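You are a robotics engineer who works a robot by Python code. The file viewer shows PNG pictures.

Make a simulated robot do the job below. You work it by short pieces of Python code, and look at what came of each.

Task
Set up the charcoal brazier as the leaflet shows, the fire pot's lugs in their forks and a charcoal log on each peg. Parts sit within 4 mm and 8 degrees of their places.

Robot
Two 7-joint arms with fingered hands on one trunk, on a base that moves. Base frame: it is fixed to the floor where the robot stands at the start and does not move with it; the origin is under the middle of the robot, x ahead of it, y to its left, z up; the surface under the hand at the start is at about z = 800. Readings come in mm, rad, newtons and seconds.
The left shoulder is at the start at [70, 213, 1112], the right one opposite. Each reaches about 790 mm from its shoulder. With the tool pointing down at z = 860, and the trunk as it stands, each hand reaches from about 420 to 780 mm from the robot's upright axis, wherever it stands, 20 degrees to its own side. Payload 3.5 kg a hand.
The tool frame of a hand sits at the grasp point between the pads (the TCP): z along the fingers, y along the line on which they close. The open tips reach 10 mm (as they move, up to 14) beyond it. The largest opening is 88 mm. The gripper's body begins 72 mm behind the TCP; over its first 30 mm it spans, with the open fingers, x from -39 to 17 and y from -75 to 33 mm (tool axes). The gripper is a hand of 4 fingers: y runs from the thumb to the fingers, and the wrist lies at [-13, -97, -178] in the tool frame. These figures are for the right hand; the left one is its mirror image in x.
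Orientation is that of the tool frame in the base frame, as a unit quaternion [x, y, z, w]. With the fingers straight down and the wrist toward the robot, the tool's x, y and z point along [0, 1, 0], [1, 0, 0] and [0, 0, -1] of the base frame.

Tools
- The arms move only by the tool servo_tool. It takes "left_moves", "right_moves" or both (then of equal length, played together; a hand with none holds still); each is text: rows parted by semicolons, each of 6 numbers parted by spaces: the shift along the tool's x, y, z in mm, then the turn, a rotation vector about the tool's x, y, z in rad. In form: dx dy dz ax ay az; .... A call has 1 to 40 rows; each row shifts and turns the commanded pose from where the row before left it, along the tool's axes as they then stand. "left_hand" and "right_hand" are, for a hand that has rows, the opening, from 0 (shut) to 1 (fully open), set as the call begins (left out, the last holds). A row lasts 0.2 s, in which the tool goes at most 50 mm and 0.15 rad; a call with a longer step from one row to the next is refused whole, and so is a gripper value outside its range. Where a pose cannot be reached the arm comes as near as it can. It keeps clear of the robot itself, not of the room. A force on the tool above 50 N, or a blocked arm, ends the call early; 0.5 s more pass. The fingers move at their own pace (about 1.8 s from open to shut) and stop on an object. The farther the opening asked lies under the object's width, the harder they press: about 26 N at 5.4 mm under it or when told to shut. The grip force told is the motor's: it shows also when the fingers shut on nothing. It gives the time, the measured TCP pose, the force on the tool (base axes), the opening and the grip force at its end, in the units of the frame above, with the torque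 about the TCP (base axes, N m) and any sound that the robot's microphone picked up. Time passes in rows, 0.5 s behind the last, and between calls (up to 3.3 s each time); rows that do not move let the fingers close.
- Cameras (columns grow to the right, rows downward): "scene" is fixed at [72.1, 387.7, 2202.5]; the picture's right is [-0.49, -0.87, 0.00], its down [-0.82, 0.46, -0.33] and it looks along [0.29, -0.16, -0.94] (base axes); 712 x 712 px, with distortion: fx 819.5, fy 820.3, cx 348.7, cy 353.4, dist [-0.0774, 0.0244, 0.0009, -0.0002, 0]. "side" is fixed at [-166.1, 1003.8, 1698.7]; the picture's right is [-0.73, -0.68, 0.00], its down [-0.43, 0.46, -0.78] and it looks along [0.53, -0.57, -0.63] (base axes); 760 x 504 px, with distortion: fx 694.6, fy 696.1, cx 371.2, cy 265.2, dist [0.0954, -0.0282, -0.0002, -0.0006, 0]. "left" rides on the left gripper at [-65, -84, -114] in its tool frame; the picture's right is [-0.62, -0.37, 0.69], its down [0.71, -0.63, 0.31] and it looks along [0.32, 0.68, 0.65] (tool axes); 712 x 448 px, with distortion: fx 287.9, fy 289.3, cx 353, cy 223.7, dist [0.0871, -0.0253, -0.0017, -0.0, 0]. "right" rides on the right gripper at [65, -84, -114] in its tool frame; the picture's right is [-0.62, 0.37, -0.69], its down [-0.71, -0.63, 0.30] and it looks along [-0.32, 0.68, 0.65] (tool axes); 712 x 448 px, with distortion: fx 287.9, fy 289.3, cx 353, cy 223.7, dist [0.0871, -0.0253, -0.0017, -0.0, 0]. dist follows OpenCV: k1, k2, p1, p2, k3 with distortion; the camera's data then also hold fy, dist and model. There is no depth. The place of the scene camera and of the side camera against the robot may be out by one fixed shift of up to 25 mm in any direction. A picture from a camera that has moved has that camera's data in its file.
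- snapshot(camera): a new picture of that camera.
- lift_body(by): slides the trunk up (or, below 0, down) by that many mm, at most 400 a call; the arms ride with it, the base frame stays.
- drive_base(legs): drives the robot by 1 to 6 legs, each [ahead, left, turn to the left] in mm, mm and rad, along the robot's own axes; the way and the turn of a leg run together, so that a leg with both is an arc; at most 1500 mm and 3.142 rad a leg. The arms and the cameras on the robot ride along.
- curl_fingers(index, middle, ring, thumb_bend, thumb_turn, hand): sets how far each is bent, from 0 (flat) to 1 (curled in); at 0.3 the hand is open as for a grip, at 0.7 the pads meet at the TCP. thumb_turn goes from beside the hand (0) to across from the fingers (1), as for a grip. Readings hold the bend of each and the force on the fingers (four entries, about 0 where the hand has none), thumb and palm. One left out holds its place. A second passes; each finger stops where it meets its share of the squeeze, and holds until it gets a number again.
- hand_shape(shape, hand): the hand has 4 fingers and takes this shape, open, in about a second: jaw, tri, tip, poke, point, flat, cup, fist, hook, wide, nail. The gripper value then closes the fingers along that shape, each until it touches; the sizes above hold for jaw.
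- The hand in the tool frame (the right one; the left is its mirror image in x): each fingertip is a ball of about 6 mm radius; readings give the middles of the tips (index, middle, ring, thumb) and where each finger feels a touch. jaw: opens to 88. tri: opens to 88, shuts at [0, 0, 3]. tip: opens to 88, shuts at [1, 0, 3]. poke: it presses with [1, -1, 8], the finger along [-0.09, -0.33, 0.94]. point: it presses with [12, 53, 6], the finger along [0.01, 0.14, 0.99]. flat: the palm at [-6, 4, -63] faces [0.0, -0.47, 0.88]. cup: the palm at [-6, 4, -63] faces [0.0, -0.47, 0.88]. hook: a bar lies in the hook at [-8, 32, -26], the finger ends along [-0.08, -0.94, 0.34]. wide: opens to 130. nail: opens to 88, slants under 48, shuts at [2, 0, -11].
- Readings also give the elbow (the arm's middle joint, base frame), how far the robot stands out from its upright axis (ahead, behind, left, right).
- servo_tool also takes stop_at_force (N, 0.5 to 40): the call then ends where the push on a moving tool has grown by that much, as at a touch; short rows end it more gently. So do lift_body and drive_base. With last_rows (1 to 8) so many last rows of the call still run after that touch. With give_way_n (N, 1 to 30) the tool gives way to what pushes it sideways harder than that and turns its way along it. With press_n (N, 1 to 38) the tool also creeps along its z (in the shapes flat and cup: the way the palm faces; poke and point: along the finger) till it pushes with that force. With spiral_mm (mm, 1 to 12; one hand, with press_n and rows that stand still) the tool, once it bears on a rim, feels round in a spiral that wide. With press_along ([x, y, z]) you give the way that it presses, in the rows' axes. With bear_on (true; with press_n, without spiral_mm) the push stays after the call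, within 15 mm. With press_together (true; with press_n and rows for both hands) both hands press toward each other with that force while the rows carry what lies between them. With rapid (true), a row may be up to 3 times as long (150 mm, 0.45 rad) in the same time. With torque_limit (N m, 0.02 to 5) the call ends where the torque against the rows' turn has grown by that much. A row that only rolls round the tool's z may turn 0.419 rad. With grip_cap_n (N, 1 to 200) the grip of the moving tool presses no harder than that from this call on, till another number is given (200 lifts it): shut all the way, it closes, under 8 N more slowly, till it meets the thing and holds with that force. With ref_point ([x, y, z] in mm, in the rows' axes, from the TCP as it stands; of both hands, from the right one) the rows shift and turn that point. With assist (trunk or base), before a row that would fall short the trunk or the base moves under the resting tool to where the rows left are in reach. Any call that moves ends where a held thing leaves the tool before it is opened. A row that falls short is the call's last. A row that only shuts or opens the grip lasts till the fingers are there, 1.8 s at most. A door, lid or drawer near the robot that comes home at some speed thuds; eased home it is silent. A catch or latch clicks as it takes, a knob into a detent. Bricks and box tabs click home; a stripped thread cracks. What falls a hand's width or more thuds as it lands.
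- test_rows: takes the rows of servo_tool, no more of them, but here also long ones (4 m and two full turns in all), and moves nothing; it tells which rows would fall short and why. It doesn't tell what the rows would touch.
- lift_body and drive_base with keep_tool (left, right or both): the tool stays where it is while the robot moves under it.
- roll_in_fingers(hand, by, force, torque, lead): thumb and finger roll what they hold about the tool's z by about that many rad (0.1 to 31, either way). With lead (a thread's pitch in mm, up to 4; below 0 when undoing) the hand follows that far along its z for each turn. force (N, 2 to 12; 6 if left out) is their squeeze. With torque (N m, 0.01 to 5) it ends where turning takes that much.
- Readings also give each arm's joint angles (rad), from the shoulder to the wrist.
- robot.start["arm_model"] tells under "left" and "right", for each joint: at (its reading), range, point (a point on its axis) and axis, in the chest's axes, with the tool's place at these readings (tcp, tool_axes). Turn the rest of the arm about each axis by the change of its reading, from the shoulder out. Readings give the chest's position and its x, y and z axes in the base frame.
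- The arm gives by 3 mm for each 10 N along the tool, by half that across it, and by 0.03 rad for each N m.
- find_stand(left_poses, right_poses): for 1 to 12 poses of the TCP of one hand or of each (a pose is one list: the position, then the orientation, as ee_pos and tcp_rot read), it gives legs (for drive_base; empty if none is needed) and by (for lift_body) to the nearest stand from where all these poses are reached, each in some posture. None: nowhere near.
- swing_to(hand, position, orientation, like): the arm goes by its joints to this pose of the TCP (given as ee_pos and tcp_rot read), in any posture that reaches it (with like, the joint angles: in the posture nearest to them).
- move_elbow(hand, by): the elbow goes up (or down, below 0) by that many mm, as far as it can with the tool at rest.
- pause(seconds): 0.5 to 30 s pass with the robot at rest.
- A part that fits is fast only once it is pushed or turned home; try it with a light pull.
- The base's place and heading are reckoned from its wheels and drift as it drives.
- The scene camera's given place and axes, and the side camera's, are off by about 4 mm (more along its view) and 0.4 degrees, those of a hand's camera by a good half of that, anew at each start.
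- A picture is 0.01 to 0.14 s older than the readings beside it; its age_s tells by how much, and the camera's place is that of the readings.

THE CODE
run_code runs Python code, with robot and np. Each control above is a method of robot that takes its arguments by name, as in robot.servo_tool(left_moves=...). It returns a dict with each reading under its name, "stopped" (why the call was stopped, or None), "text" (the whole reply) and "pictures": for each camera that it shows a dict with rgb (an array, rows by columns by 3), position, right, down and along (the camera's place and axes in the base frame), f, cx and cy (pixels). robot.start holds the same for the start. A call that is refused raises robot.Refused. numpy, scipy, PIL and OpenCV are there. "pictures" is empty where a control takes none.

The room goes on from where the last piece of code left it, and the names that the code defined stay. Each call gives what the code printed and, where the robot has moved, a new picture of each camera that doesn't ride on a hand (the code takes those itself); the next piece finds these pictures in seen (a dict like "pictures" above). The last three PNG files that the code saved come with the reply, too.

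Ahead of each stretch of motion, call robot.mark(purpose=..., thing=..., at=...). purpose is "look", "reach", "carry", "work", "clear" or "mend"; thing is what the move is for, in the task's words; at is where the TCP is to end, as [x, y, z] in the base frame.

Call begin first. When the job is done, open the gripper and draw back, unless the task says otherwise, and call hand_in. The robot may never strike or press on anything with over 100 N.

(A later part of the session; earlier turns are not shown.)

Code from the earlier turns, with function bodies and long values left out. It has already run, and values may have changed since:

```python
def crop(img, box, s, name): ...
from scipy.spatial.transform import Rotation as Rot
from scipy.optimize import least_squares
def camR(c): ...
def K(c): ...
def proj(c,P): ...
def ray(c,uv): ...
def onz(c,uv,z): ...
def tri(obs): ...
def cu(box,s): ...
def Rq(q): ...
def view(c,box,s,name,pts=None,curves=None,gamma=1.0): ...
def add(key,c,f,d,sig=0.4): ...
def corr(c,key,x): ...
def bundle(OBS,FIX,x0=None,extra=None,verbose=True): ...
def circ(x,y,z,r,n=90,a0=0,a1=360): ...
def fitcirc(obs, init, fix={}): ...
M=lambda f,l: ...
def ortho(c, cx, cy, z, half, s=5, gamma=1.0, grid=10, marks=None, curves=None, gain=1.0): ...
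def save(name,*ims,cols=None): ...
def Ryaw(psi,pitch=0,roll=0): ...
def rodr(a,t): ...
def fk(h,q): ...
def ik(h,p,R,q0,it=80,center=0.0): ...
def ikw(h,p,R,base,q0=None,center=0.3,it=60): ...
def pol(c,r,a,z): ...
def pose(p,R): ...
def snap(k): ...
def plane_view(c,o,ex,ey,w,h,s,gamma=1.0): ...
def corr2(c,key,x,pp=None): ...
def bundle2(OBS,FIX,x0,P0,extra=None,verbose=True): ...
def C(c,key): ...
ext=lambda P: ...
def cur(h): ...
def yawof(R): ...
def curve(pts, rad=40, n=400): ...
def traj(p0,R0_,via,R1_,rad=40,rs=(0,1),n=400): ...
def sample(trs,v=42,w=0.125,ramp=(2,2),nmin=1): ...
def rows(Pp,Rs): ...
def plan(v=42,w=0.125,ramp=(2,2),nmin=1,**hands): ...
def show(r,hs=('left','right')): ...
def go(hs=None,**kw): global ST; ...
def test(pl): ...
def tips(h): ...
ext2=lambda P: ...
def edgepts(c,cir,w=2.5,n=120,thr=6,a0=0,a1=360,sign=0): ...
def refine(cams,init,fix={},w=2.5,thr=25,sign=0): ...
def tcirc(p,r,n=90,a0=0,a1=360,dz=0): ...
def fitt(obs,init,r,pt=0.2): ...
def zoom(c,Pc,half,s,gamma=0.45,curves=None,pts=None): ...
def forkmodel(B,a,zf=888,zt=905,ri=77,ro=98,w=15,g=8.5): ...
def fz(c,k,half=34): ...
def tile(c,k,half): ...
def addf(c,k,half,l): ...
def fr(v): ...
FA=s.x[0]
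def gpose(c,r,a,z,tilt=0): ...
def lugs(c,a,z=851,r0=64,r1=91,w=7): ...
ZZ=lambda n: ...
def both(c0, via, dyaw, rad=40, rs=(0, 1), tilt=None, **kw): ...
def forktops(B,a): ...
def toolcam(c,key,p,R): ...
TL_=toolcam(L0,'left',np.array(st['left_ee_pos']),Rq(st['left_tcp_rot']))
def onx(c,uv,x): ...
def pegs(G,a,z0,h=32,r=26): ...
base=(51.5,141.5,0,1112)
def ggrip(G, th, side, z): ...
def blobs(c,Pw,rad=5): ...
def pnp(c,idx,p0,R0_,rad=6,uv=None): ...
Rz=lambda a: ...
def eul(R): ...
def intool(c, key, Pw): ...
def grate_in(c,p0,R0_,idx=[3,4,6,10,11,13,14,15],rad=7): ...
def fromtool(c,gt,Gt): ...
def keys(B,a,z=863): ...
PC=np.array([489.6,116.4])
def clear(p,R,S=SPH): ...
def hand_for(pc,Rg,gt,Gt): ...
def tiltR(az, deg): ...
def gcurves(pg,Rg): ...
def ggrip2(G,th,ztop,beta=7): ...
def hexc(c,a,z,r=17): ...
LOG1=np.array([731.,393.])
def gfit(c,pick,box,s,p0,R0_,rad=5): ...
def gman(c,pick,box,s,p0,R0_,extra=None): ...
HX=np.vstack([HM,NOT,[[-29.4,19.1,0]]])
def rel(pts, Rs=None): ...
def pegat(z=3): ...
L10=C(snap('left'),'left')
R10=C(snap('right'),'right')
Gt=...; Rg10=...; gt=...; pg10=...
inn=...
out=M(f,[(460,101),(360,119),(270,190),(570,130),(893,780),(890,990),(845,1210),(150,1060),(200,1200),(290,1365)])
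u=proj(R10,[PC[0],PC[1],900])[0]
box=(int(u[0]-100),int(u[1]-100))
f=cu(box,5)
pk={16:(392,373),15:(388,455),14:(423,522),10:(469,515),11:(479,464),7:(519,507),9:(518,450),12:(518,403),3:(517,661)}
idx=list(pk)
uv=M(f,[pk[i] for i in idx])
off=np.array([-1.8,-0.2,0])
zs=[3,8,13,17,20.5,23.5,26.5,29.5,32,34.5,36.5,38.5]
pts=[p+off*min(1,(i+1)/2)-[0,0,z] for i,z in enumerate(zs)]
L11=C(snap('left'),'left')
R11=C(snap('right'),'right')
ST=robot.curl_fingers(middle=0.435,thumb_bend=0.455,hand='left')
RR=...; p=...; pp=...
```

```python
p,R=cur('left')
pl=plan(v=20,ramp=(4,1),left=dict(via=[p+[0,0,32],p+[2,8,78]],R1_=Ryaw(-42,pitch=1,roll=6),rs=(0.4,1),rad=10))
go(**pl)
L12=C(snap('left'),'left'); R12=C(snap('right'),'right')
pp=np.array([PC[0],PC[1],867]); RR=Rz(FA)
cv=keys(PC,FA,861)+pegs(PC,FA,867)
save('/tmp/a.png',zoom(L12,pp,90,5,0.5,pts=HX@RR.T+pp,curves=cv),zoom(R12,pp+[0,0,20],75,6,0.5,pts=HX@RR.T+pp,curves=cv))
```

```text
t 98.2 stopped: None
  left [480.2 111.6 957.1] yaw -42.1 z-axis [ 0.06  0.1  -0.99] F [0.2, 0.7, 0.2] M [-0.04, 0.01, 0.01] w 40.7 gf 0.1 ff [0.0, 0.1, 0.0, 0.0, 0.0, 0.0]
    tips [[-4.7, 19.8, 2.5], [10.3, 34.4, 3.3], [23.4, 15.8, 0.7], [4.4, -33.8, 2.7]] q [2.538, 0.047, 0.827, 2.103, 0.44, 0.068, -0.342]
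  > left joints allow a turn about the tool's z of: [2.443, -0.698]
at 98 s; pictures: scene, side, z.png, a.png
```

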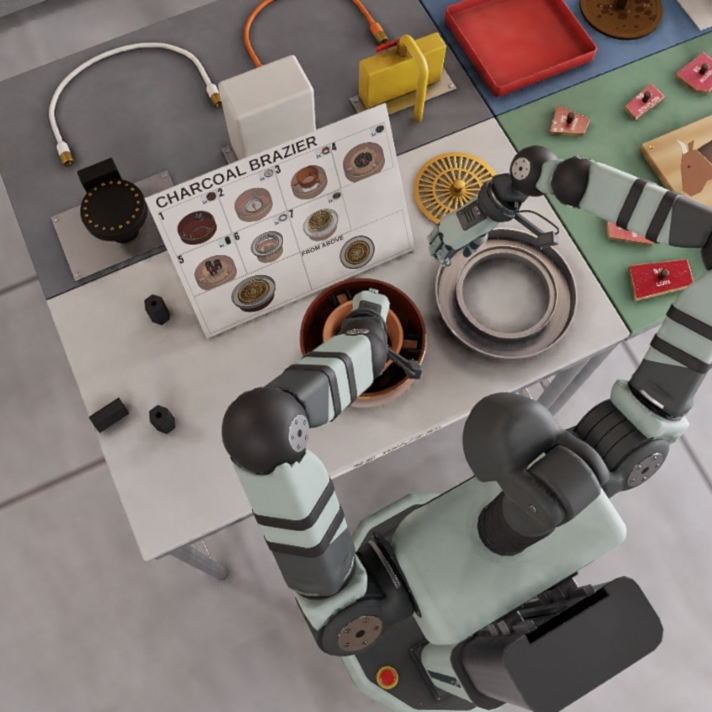

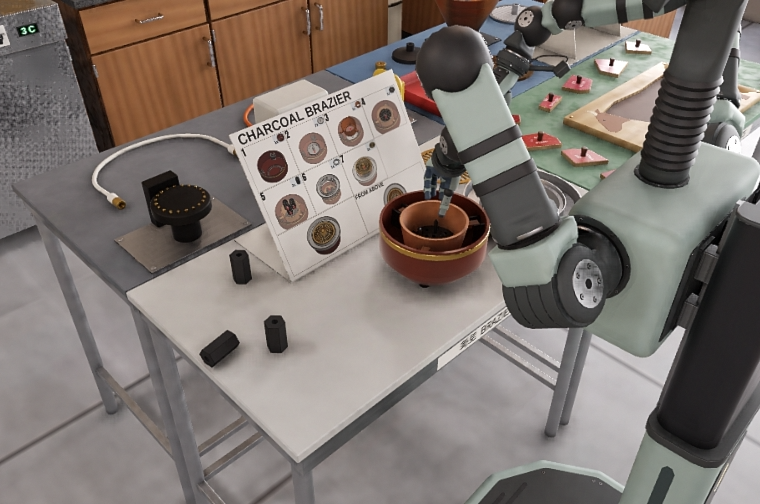

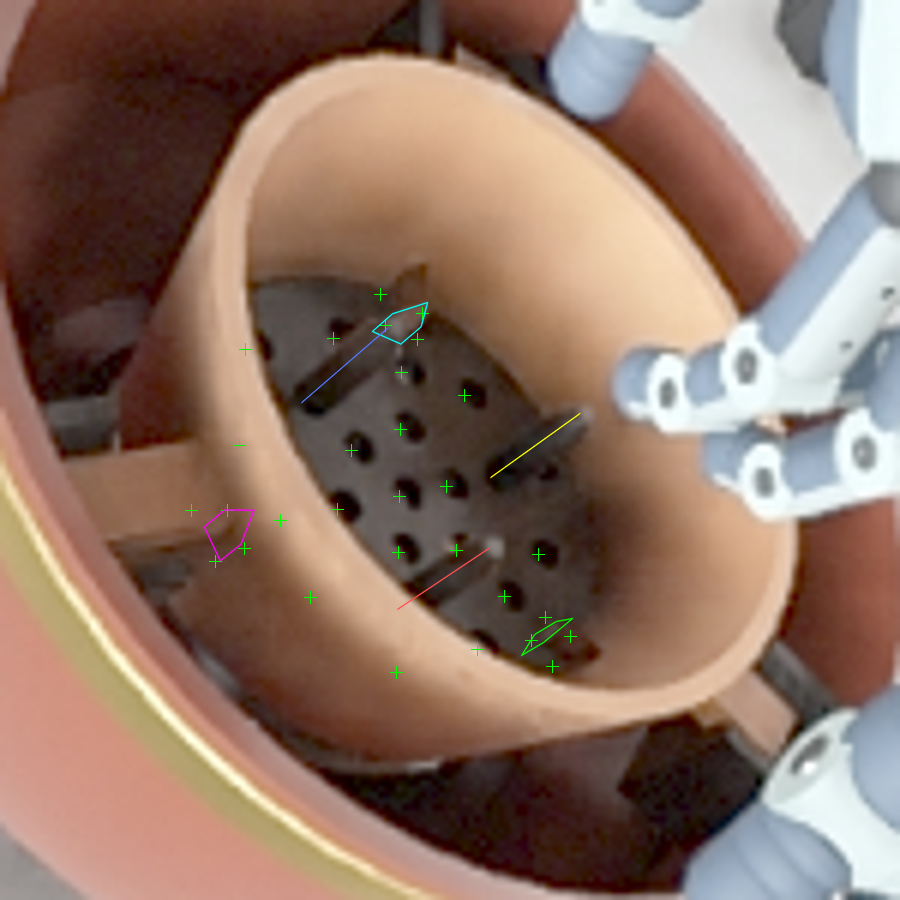

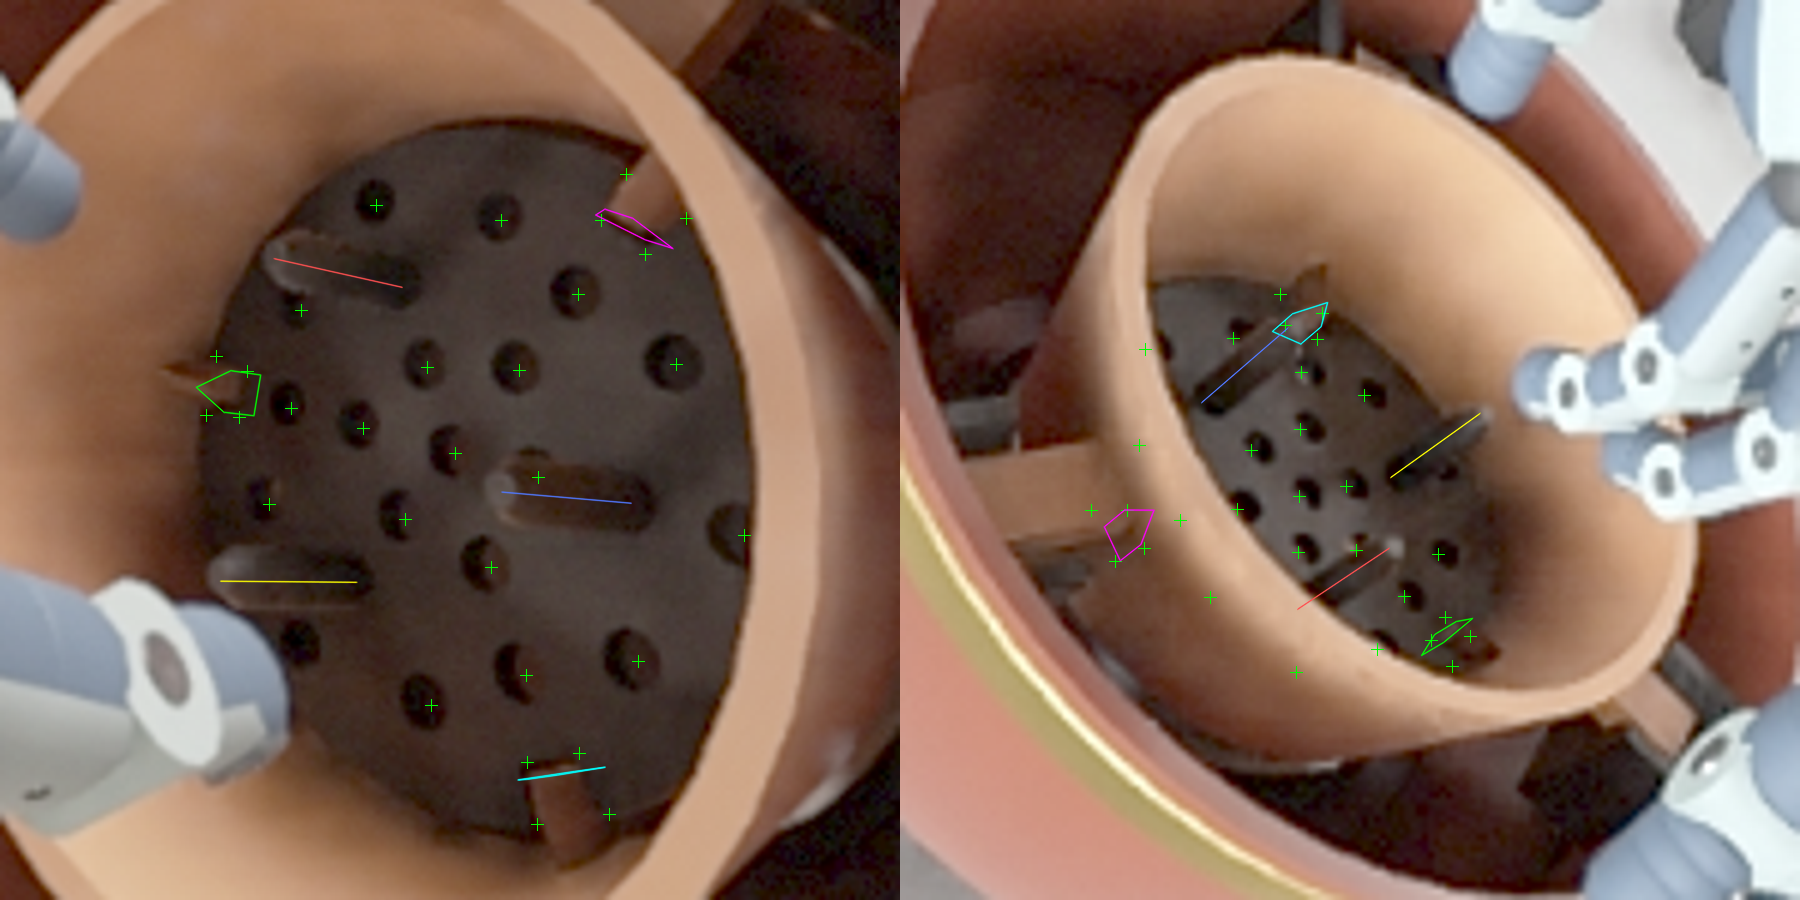

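```python
def zbox(c,P,half):
    u=proj(c,P)[0]; return (int(u[0]-half),int(u[1]-half))
pg12,Rg12,_,_=gman(L12,{3:(375,200),13:(499,216),14:(575,292),15:(673,362),10:(515,366),6:(424,363),1:(288,403),4:(359,424),0:(265,499),5:(401,515),9:(485,563),8:(423,701),12:(519,672),29:(632,659),7:(451,450)},zbox(L12,pp,90),5,pp,RR)
f=cu(zbox(R12,pp+[0,0,20],75),6)
pk={12:(410,371),9:(410,428),11:(360,448),7:(409,493),5:(454,484),6:(405,549),1:(510,596),0:(545,553),8:(473,393),10:(346,507)}
Q=onz(R12,M(f,list(pk.values())),pg12[2]); m=HX[list(pk)]@Rg12.T; print('right cam',(Q-m).mean(0),(Q-m).std(0))
print('tips tri',[tri([(L12,cu(zbox(L12,pp,90),5)(*a)),(R12,f(*b))])[0].round(1) for a,b in(((277,252),(495,547)),((498,489),(397,325)),((220,575),(588,414)))])
print('model',[q[1].round(1) for q in pegs(pg12[:2],eul(Rg12)[0],pg12[2])])
print('rim L',refine([(L12,150,290)],[PC[0],PC[1],917,61],fix={2:917,3:60.8}),'rim R',refine([(R12,170,400)],[PC[0],PC[1],917,61],fix={2:917}))
print([j['range'] for j in robot.start['arm_model']['left']['joints']] if 'joints' in robot.start['arm_model']['left'] else robot.start['arm_model']['left'])
```

```text
grate [489.7 116.  868. ] [-4.61  0.23  0.04] rms 0.11 | in tool [ 0.9  4.9 89. ] normal [ 0.11 -0.02 -0.99]
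pegs in tool [[26.5, 1.5, 91.9], [-14.9, -15.8, 87.7], [-9.0, 28.9, 87.4]]
right cam [490.45 117.51 867.98] [0.17 0.24 0.06]
tips tri [array([500.6,  92.4, 900.2]), array([463.8, 118.1, 900.8]), array([504.5, 137.4, 900.1])]
model [array([504.5, 137.4, 900. ]), array([463.8, 118.1, 900. ]), array([500.9,  92.5, 900. ])]
rim L (array([489.07, 115.4 , 917.  ,  60.8 ]), np.float64(0.18), [120]) rim R (array([489.87, 117.15, 917.  ,  60.65]), np.float64(0.3), [113])
{'at': [2.92343, -0.25499, -0.98402, 1.87815, -1.00356, -0.53686, -0.00401], 'range': [[-1.15192, 2.96706], [-0.40143, 2.56563], [-2.56563, 2.56563], [0.03491, 2.51327], [-1.46608, 1.46608], [-2.00713, 2.00713], [-3.00197, 3.00197]], 'point': [[67.0, 144.8, 0.4], [67.0, 212.3, 0.5], [85.4, 189.9, 84.1], [145.0, 161.0, 281.9], [265.7, 348.2, 263.7], [332.8, 348.4, 236.7], [366.1, 348.4, 192.9]], 'axis': [[0.0, -1.0, -0.0005], [-0.9769, -0.0001, 0.2138], [-0.2069, 0.2528, -0.9451], [-0.7836, 0.5356, 0.3148], [0.3745, 0.0029, 0.9272], [0.003, -1.0, 0.0019], [-0.6053, -0.0003, 0.796]], 'slides': [False, False, False, False, False, False, False], 'tcp': [430.4, 335.8, 59.3], 'tool_axes': [[0.0002, 1.0, 0.0005], [1.0, -0.0002, 0.0043], [0.0043, 0.0005, -1.0]]}
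at 98 s; pictures: none, as the robot has not moved
```

```python
GC=np.array([489.9,116.3]); GY=-4.6; PG={56:pol(GC,26,GY+60,900),176:pol(GC,26,GY+180,900),-64:pol(GC,26,GY-60,900)}
print(ST['chest position'],ST['robot x, y, heading'],base)
def tpose(name,pts,Rs,h='left'):
    p,R=cur(h); r=rows(np.array([p]+list(pts)),np.array([R]+list(Rs)))
    print(name,':',robot.test_rows(**{h+'_moves':r})['text'].split('\n')[0][:400])
LOG3=np.array([547.6,474.5])
for ps in (9,-51):
    tpose('log3 %d'%ps,[[*LOG3,950],[*LOG3,854]],[Ryaw(ps)]*2)
tpose('log1',[[*LOG1,950],[*LOG1,854]],[Ryaw(14)]*2)
for k,ps in((176,-34.6),(176,-94.6),(-64,25.4),(-64,-34.6),(56,-34.6)):
    tpose('peg %d yaw %d'%(k,ps),[[*PG[k][:2],985],[*PG[k][:2],918]],[Ryaw(ps)]*2)
for k,ps,ro in((56,-34.6,-45),(56,-34.6,-35),(176,25.4,-45),(-64,25.4,-45)):
    tpose('peg %d yaw %d roll %d'%(k,ps,ro),[[*PG[k][:2],985],[*PG[k][:2],925]],[Ryaw(ps,roll=ro)]*2)
```

```text
[52.5, 141.0, 1110.8] [50.9, 139.9, 0.001] (51.5, 141.5, 0, 1112)
log3 9 : every row is in reach
log3 -51 : every row is in reach
log1 : every row is in reach
peg 176 yaw -34 : every row is in reach
peg 176 yaw -94 : every row is in reach
peg -64 yaw 25 : every row is in reach
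peg -64 yaw -34 : every row is in reach
peg 56 yaw -34 : every row is in reach
peg 56 yaw -34 roll -45 : every row is in reach
peg 56 yaw -34 roll -35 : every row is in reach
peg 176 yaw 25 roll -45 : every row is in reach
peg -64 yaw 25 roll -45 : every row is in reach
at 98 s; pictures: scene, side
```

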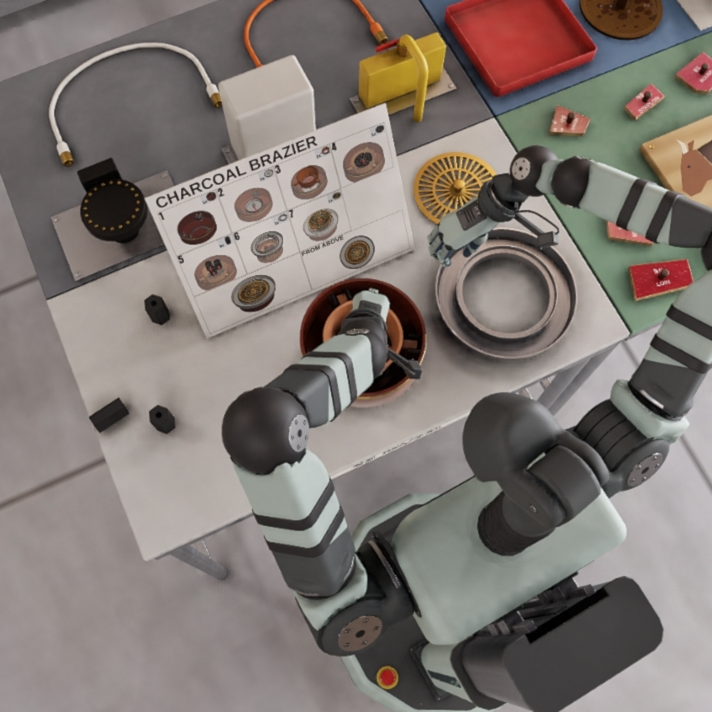

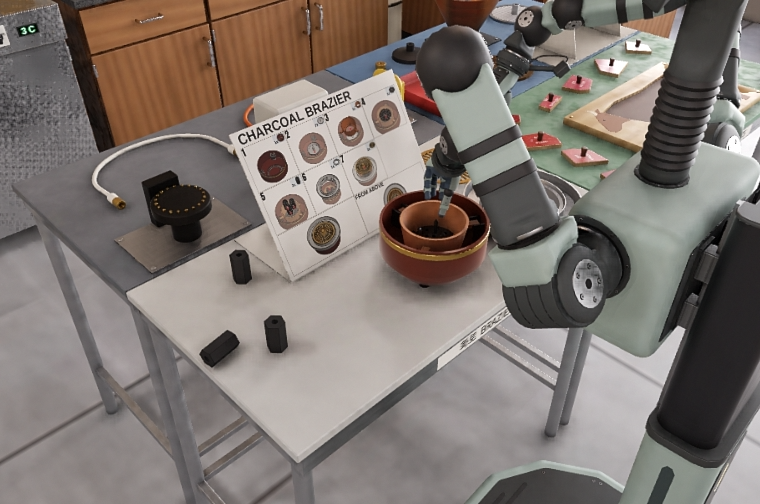

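```python
R3=Ryaw(-51); g3=np.array([*LOG3,854.])-R3@np.array([2,0,0])
robot.mark(purpose='reach',thing='charcoal log',at=[float(x) for x in g3])
pl=plan(v=44,ramp=(2,3),left=dict(via=[[510,270,960],[g3[0],g3[1]-6,925],[g3[0],g3[1],884]],R1_=R3,rad=40))
go(**pl,left_hand=0.56,grip_cap_n=10)
L13=C(snap('left'),'left')
def logc(c,a,z0=802.9,h=60): return [hexc(c,a,z0+h),hexc(c,a,z0),circ(c[0],c[1],z0+h,5)]
view(L13,(0,0,712,448),2,'/tmp/a.png',gamma=0.6)
save('/tmp/b.png',zoom(L13,[*LOG3,840],70,7,0.5,curves=logc(LOG3,39)))
```

```text
t 101.6 stopped: None
  left [545.3 472.6 881.2] yaw -50.8 z-axis [-0. -0. -1.] F [0.8, 0.2, 0.6] M [-0.01, -0.04, 0.01] w 48.8 gf 0.1 ff [0.0, 0.0, 0.1, 0.0, 0.0, 0.0]
    tips [[-5.9, 30.5, 2.2], [10.0, 31.2, 2.8], [23.2, 31.0, 1.4], [0.2, -31.5, 2.2]] q [2.457, 0.909, 0.126, 1.726, 0.124, -0.49, -1.555]
  > left joints allow a turn about the tool's z of: [2.967, -5.061]
at 102 s; pictures: scene, side, a.png, z.png, b.png
```

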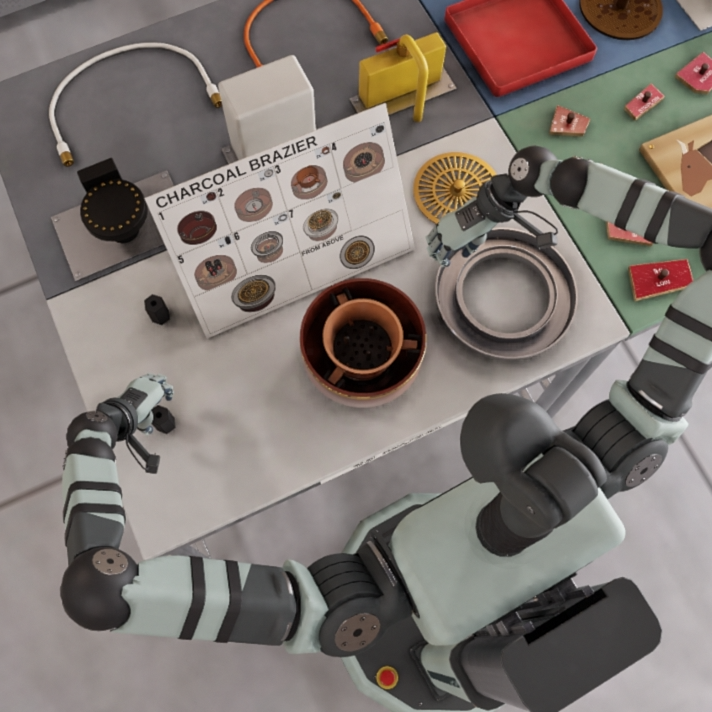

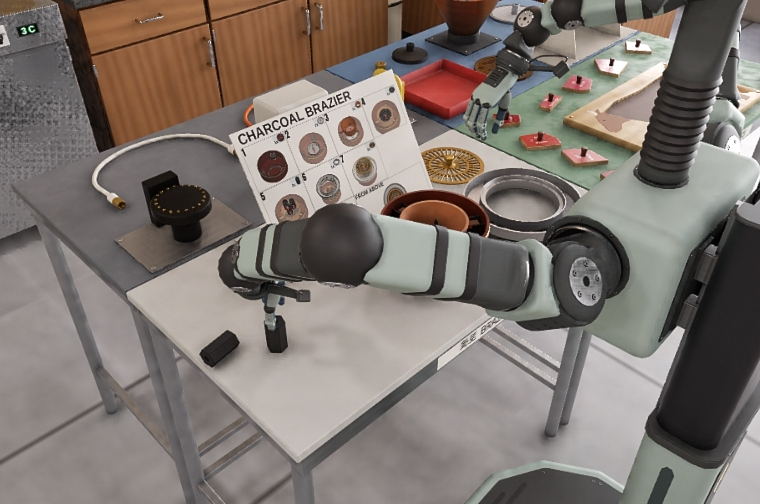

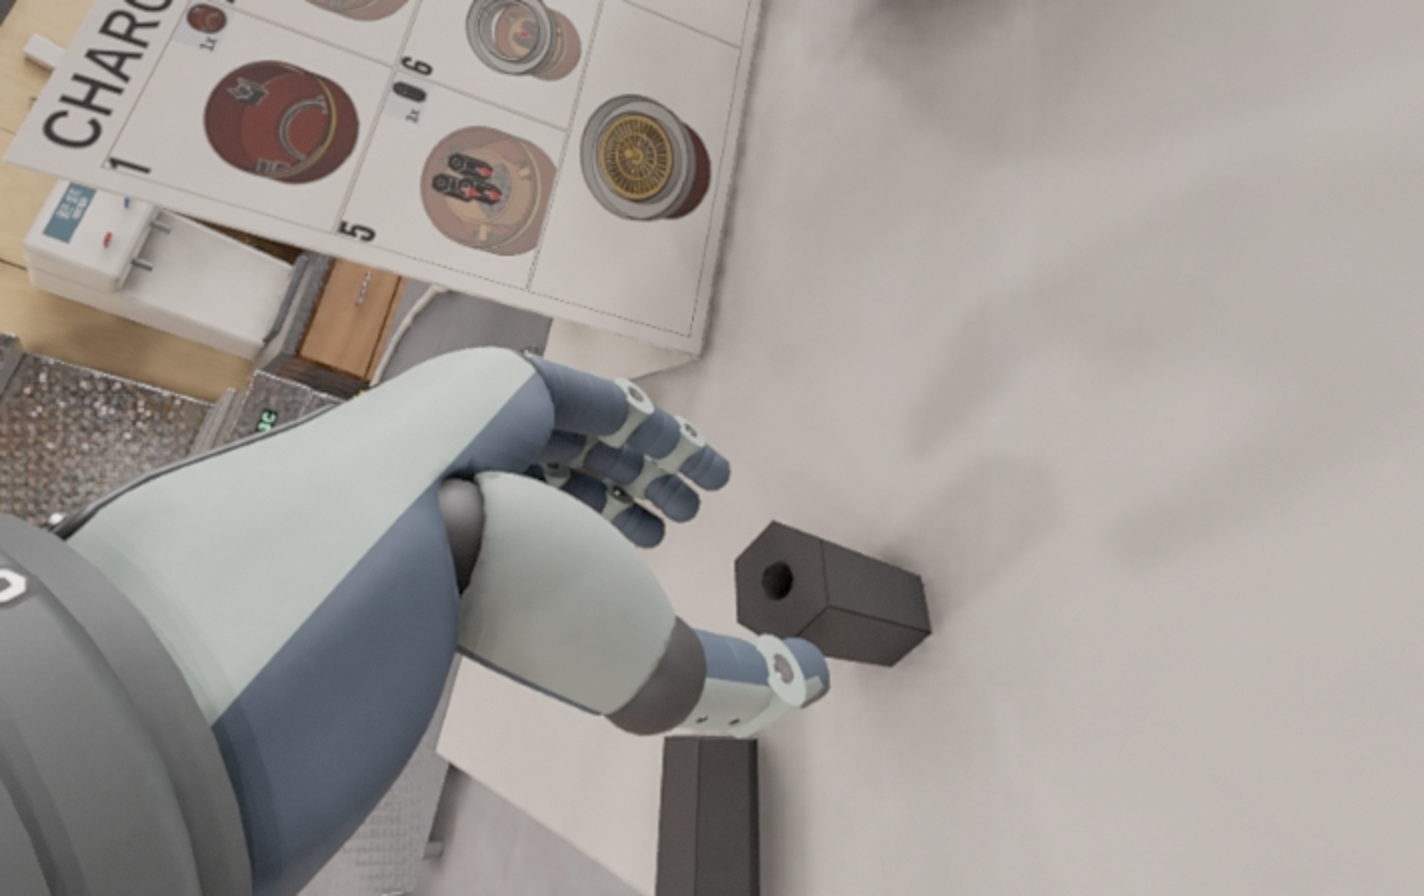

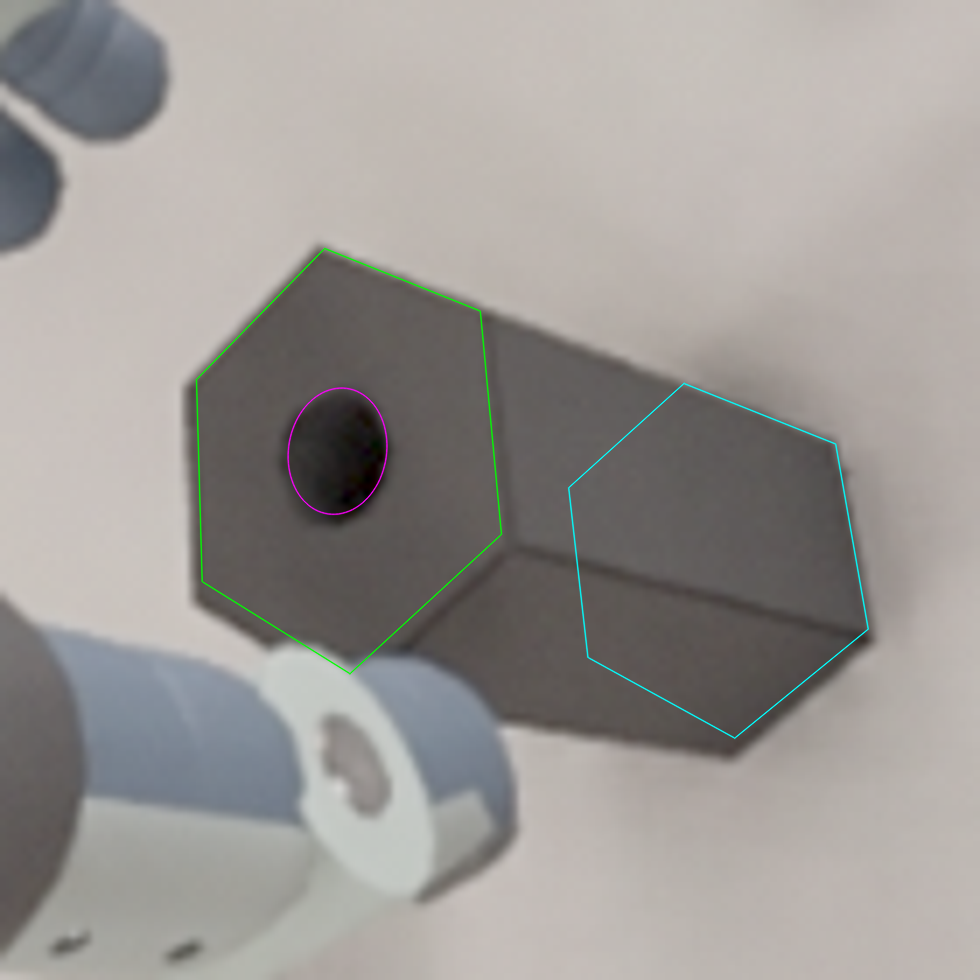

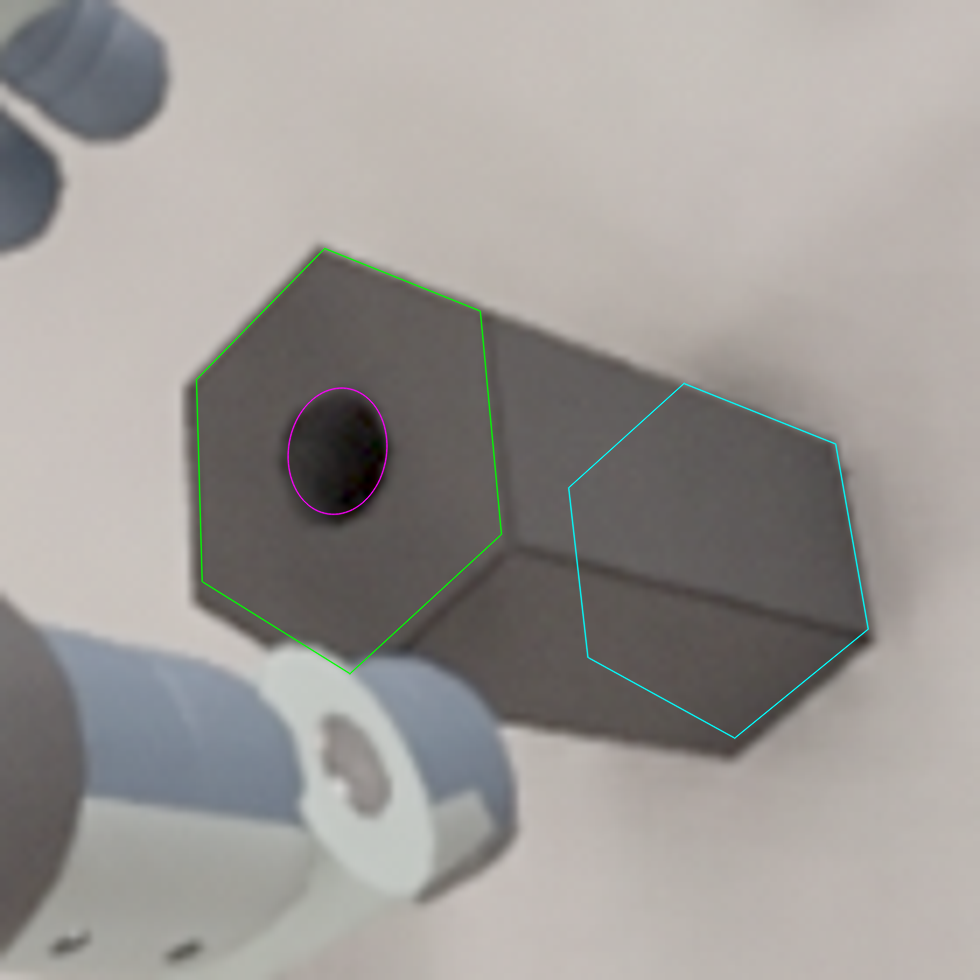

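```python
def LM(r=18,h=60): return np.vstack([hexc([0,0],0,0,r)[:6],hexc([0,0],0,-h,r)[:6],[[0,0,0]]])   # origin: top centre
def logfit(c,uv,p0,R0_,mode='table',r=18,idx=None):
    uv=np.array(uv)
    if idx is None:
        q=proj(c,LM(r)@R0_.T+p0); idx=[int(np.argmin(np.linalg.norm(q-u,axis=1))) for u in uv]
    def pose(v):
        if mode=='table': return p0+[v[0],v[1],0],Rz(v[2])@R0_,r+v[3]
        if mode=='z': return p0+v[:3],Rz(v[3])@R0_,r+v[4]
        return p0+v[:3],Rot.from_rotvec(v[3:6]/50).as_matrix()@R0_,r
    def res(v):
        p,R,rr=pose(v); return (proj(c,LM(rr)[idx]@R.T+p)-uv).ravel()
    s=least_squares(res,np.zeros({'table':4,'z':5}.get(mode,6)),loss='soft_l1',f_scale=0.4)
    p,R,rr=pose(s.x); Rt=camR(TL_).T@camR(c); lt=intool(c,'left',p)[0]; Lt=Rt@R
    print('log',idx,p.round(1),eul(R),'r %.1f rms %.2f'%(rr,np.sqrt(np.mean(s.fun**2))),'| in tool',lt.round(1),'axis',Lt[:,2].round(3),'corner',Lt[:,0].round(2))
    return p,R,lt,Lt
def logcv(p,R,r=18,h=60): return [hexc([0,0],0,0,r)@R.T+p,hexc([0,0],0,-h,r)@R.T+p,circ(0,0,0,5)@R.T+p]
f=cu(zbox(L13,[*LOG3,840],70),7)
uv=M(f,[(320,243),(184,385),(195,601),(513,547),(488,313),(874,638),(735,759),(335,457)])
_=logfit(L13,uv,np.array([*LOG3,862.9]),Rz(39),'z')
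lp,lR,lt,Lt=logfit(L13,uv,np.array([*LOG3,862.9]),Rz(39))
print(onz(L13,np.array([[664,737],[698,737],[741,738],[757,738]])/2-0.25,833.8).round(1))
```

```text
log [4, 5, 0, 2, 3, 8, 7, 12] [549.2 474.9 861. ] [39.7  0.  -0. ] r 18.4 rms 0.24 | in tool [ 3.  -0.8 20. ] axis [-0.  0. -1.] corner [ 1.   -0.01 -0.  ]
log [4, 5, 0, 2, 3, 8, 7, 12] [547.8 475.2 862.9] [39.54  0.   -0.  ] r 18.1 rms 0.29 | in tool [ 2.1 -1.9 18.1] axis [-0.  0. -1.] corner [ 1.   -0.01 -0.  ]
[[618.1 526.  833.8]
 [600.8 523.3 833.8]
 [581.4 520.4 833.8]
 [574.7 519.3 833.8]]
at 102 s; pictures: none, as the robot has not moved
```

```python
go(left_moves='0.2 -0.5 6 0 0 0; 0.2 -0.6 10 0 0 0; 0 -0.3 7 0 0 0; 0 0 3 0 0 0')
go(left_moves=ZZ(4),left_hand=0.26,grip_cap_n=10)
L14=C(snap('left'),'left')
lt=np.array([2.1,0,-7.]); pp,RR=fromtool(L14,lt,Lt)
save('/tmp/b.png',zoom(L14,pp-[0,0,25],80,6,0.5,curves=logcv(pp,RR)))
```

```text
t 102.9 stopped: None
  left [546.4 472.9 855.3] yaw -50.8 z-axis [-0. -0. -1.] F [0.2, -0.3, -0.7] M [0.0, 0.02, 0.0] w 48.8 gf 0.0 ff [0.1, 0.0, 0.0, 0.0, 0.0, 0.0]
    tips [[-5.9, 30.5, 2.2], [10.0, 31.2, 2.8], [23.2, 31.0, 1.4], [0.2, -31.5, 2.2]] q [2.368, 0.913, 0.141, 1.707, 0.079, -0.456, -1.573]
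  > left joints allow a turn about the tool's z of: [2.967, -5.061]
t 104.4 stopped: None
  left [546.2 472.8 855.5] yaw -50.8 z-axis [-0. -0. -1.] F [0.4, 0.1, 0.0] M [0.01, -0.01, 0.0] w 27.9 gf 9.6 ff [5.4, 3.0, 0.0, 0.0, 8.2, 0.0]
    tips [[-5.2, 21.0, 2.9], [9.0, 19.3, 2.6], [22.7, 14.2, 0.9], [0.1, -19.6, 2.0]] q [2.368, 0.913, 0.141, 1.707, 0.079, -0.456, -1.573]
  > left_mean force: [-0.07, 0.21, 0.12]
  > left_touch: [[-4.8, 16.1, 3.1], [9.1, 15.7, 2.5], -, [0.2, -16.2, 1.7]]
  > right_mean force: [-0.04, 0.16, 0.12]
  > left joints allow a turn about the tool's z of: [2.967, -5.061]
at 104 s; pictures: scene, side, z.png, b.png
```

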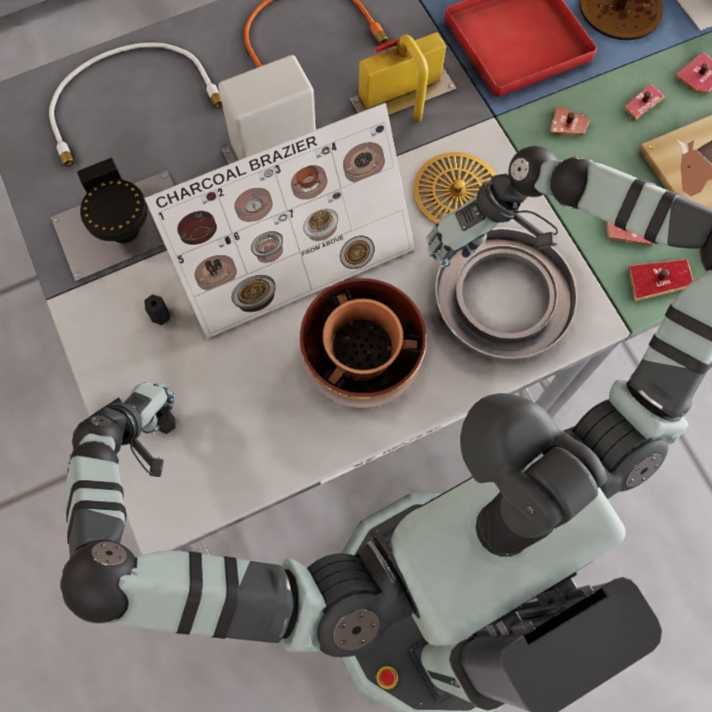

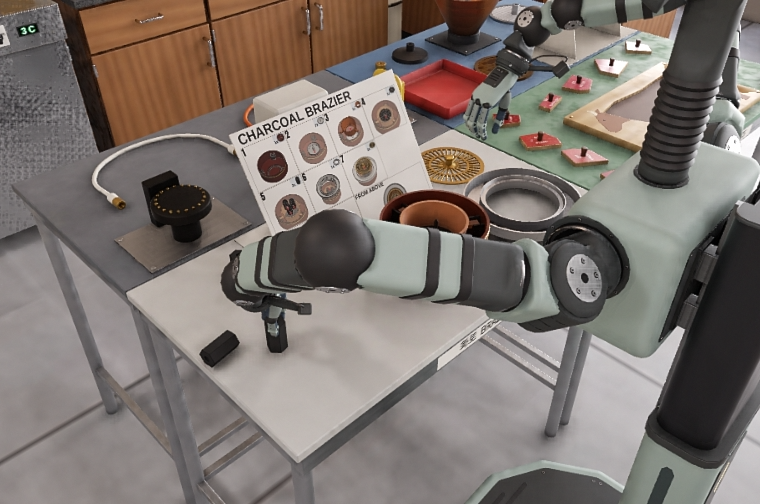

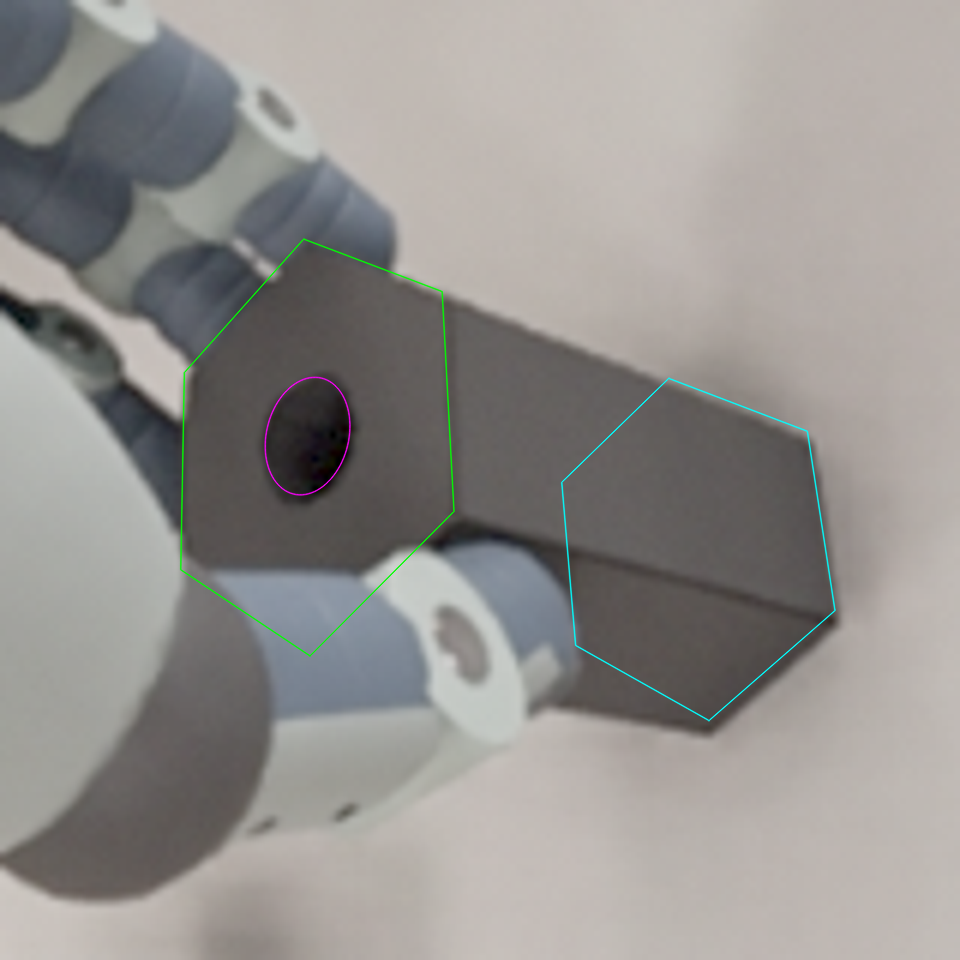

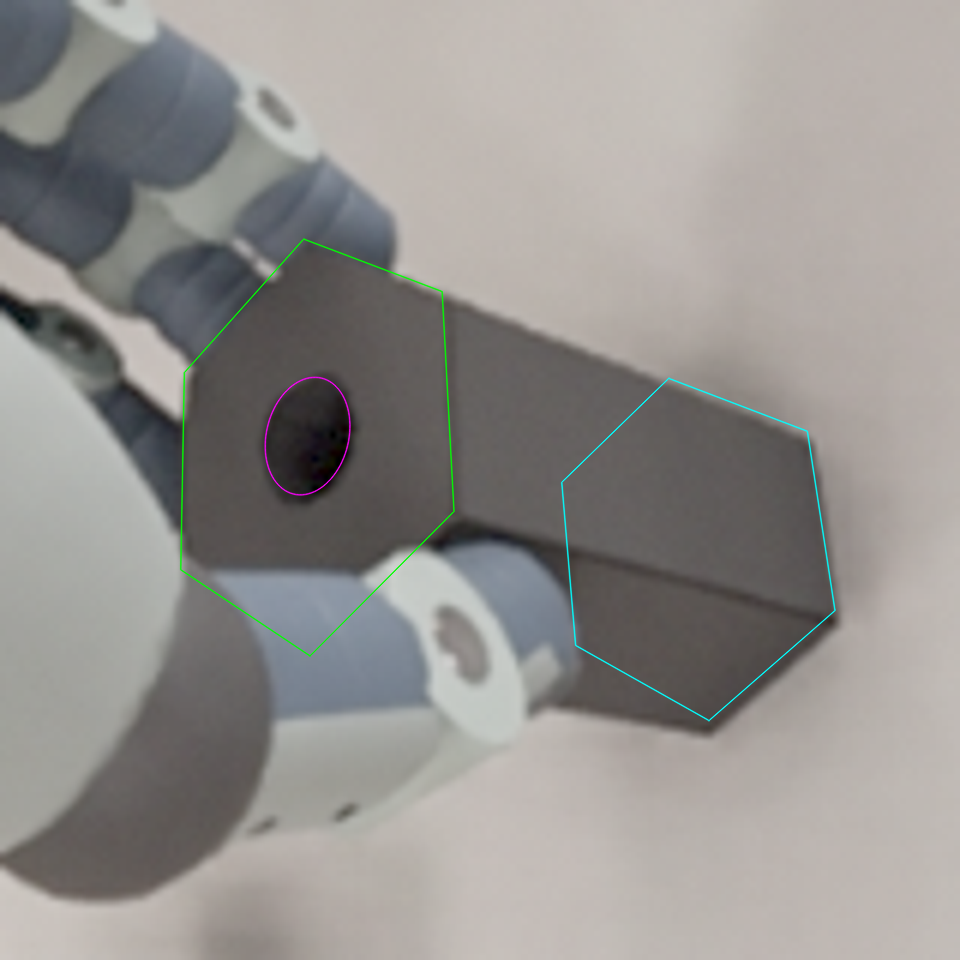

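```python
lt=np.array([2.3,-0.4,-7.])
Rp=Ryaw(-34.6); tp=np.array([*PG[176][:2],909+60])-Rp@lt
robot.mark(purpose='carry',thing='charcoal log',at=[float(tp[0]),float(tp[1]),921.])
p,R=cur('left')
pl=plan(v=40,ramp=(3,3),left=dict(via=[p+[0,0,45],[505,300,992],[tp[0],tp[1],992],tp],R1_=Rp,rad=26))
Pp,Rs=traj(p,R,[p+[0,0,45],[505,300,992],[tp[0],tp[1],992],tp],Rp,26)
r=np.hypot(*(Pp[:,:2]-PC).T); m=(r<104.4+22)&(r>61-20); print('lowest log bottom over the rims',Pp[m,2].min()-53)
go(**pl)
L15=C(snap('left'),'left'); R15=C(snap('right'),'right')
pp,RR=fromtool(L15,lt,Lt); print(pp,eul(RR))
cv=logcv(pp,RR)+pegs(GC,GY,868)
save('/tmp/a.png',zoom(L15,pp-[0,0,50],90,5,0.5,curves=cv),zoom(R15,pp-[0,0,50],75,6,0.5,curves=cv))
```

```text
lowest log bottom over the rims 939.0
t 108.6 stopped: None
  left [462.5 117.3 963.7] yaw -35.1 z-axis [-0.   -0.01 -1.  ] F [-0.6, -0.7, -0.8] M [0.01, 0.01, 0.01] w 27.8 gf 9.8 ff [5.2, 2.8, 0.0, 0.1, 8.0, 0.0]
    tips [[-5.2, 21.0, 2.9], [9.0, 19.3, 2.6], [22.7, 14.2, 0.9], [0.1, -19.6, 2.0]] q [2.595, 0.084, 0.812, 2.189, 0.401, 0.096, -0.162]
  > left_touch: [[-5.4, 16.1, 2.5], [8.9, 16.1, 2.5], -, [-0.1, -15.8, 2.4]]
  > left joints allow a turn about the tool's z of: [2.793, -0.873]
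[465.02 118.09 970.43] [55.37  0.16 -0.05]
at 109 s; pictures: scene, side, z.png, a.png
```

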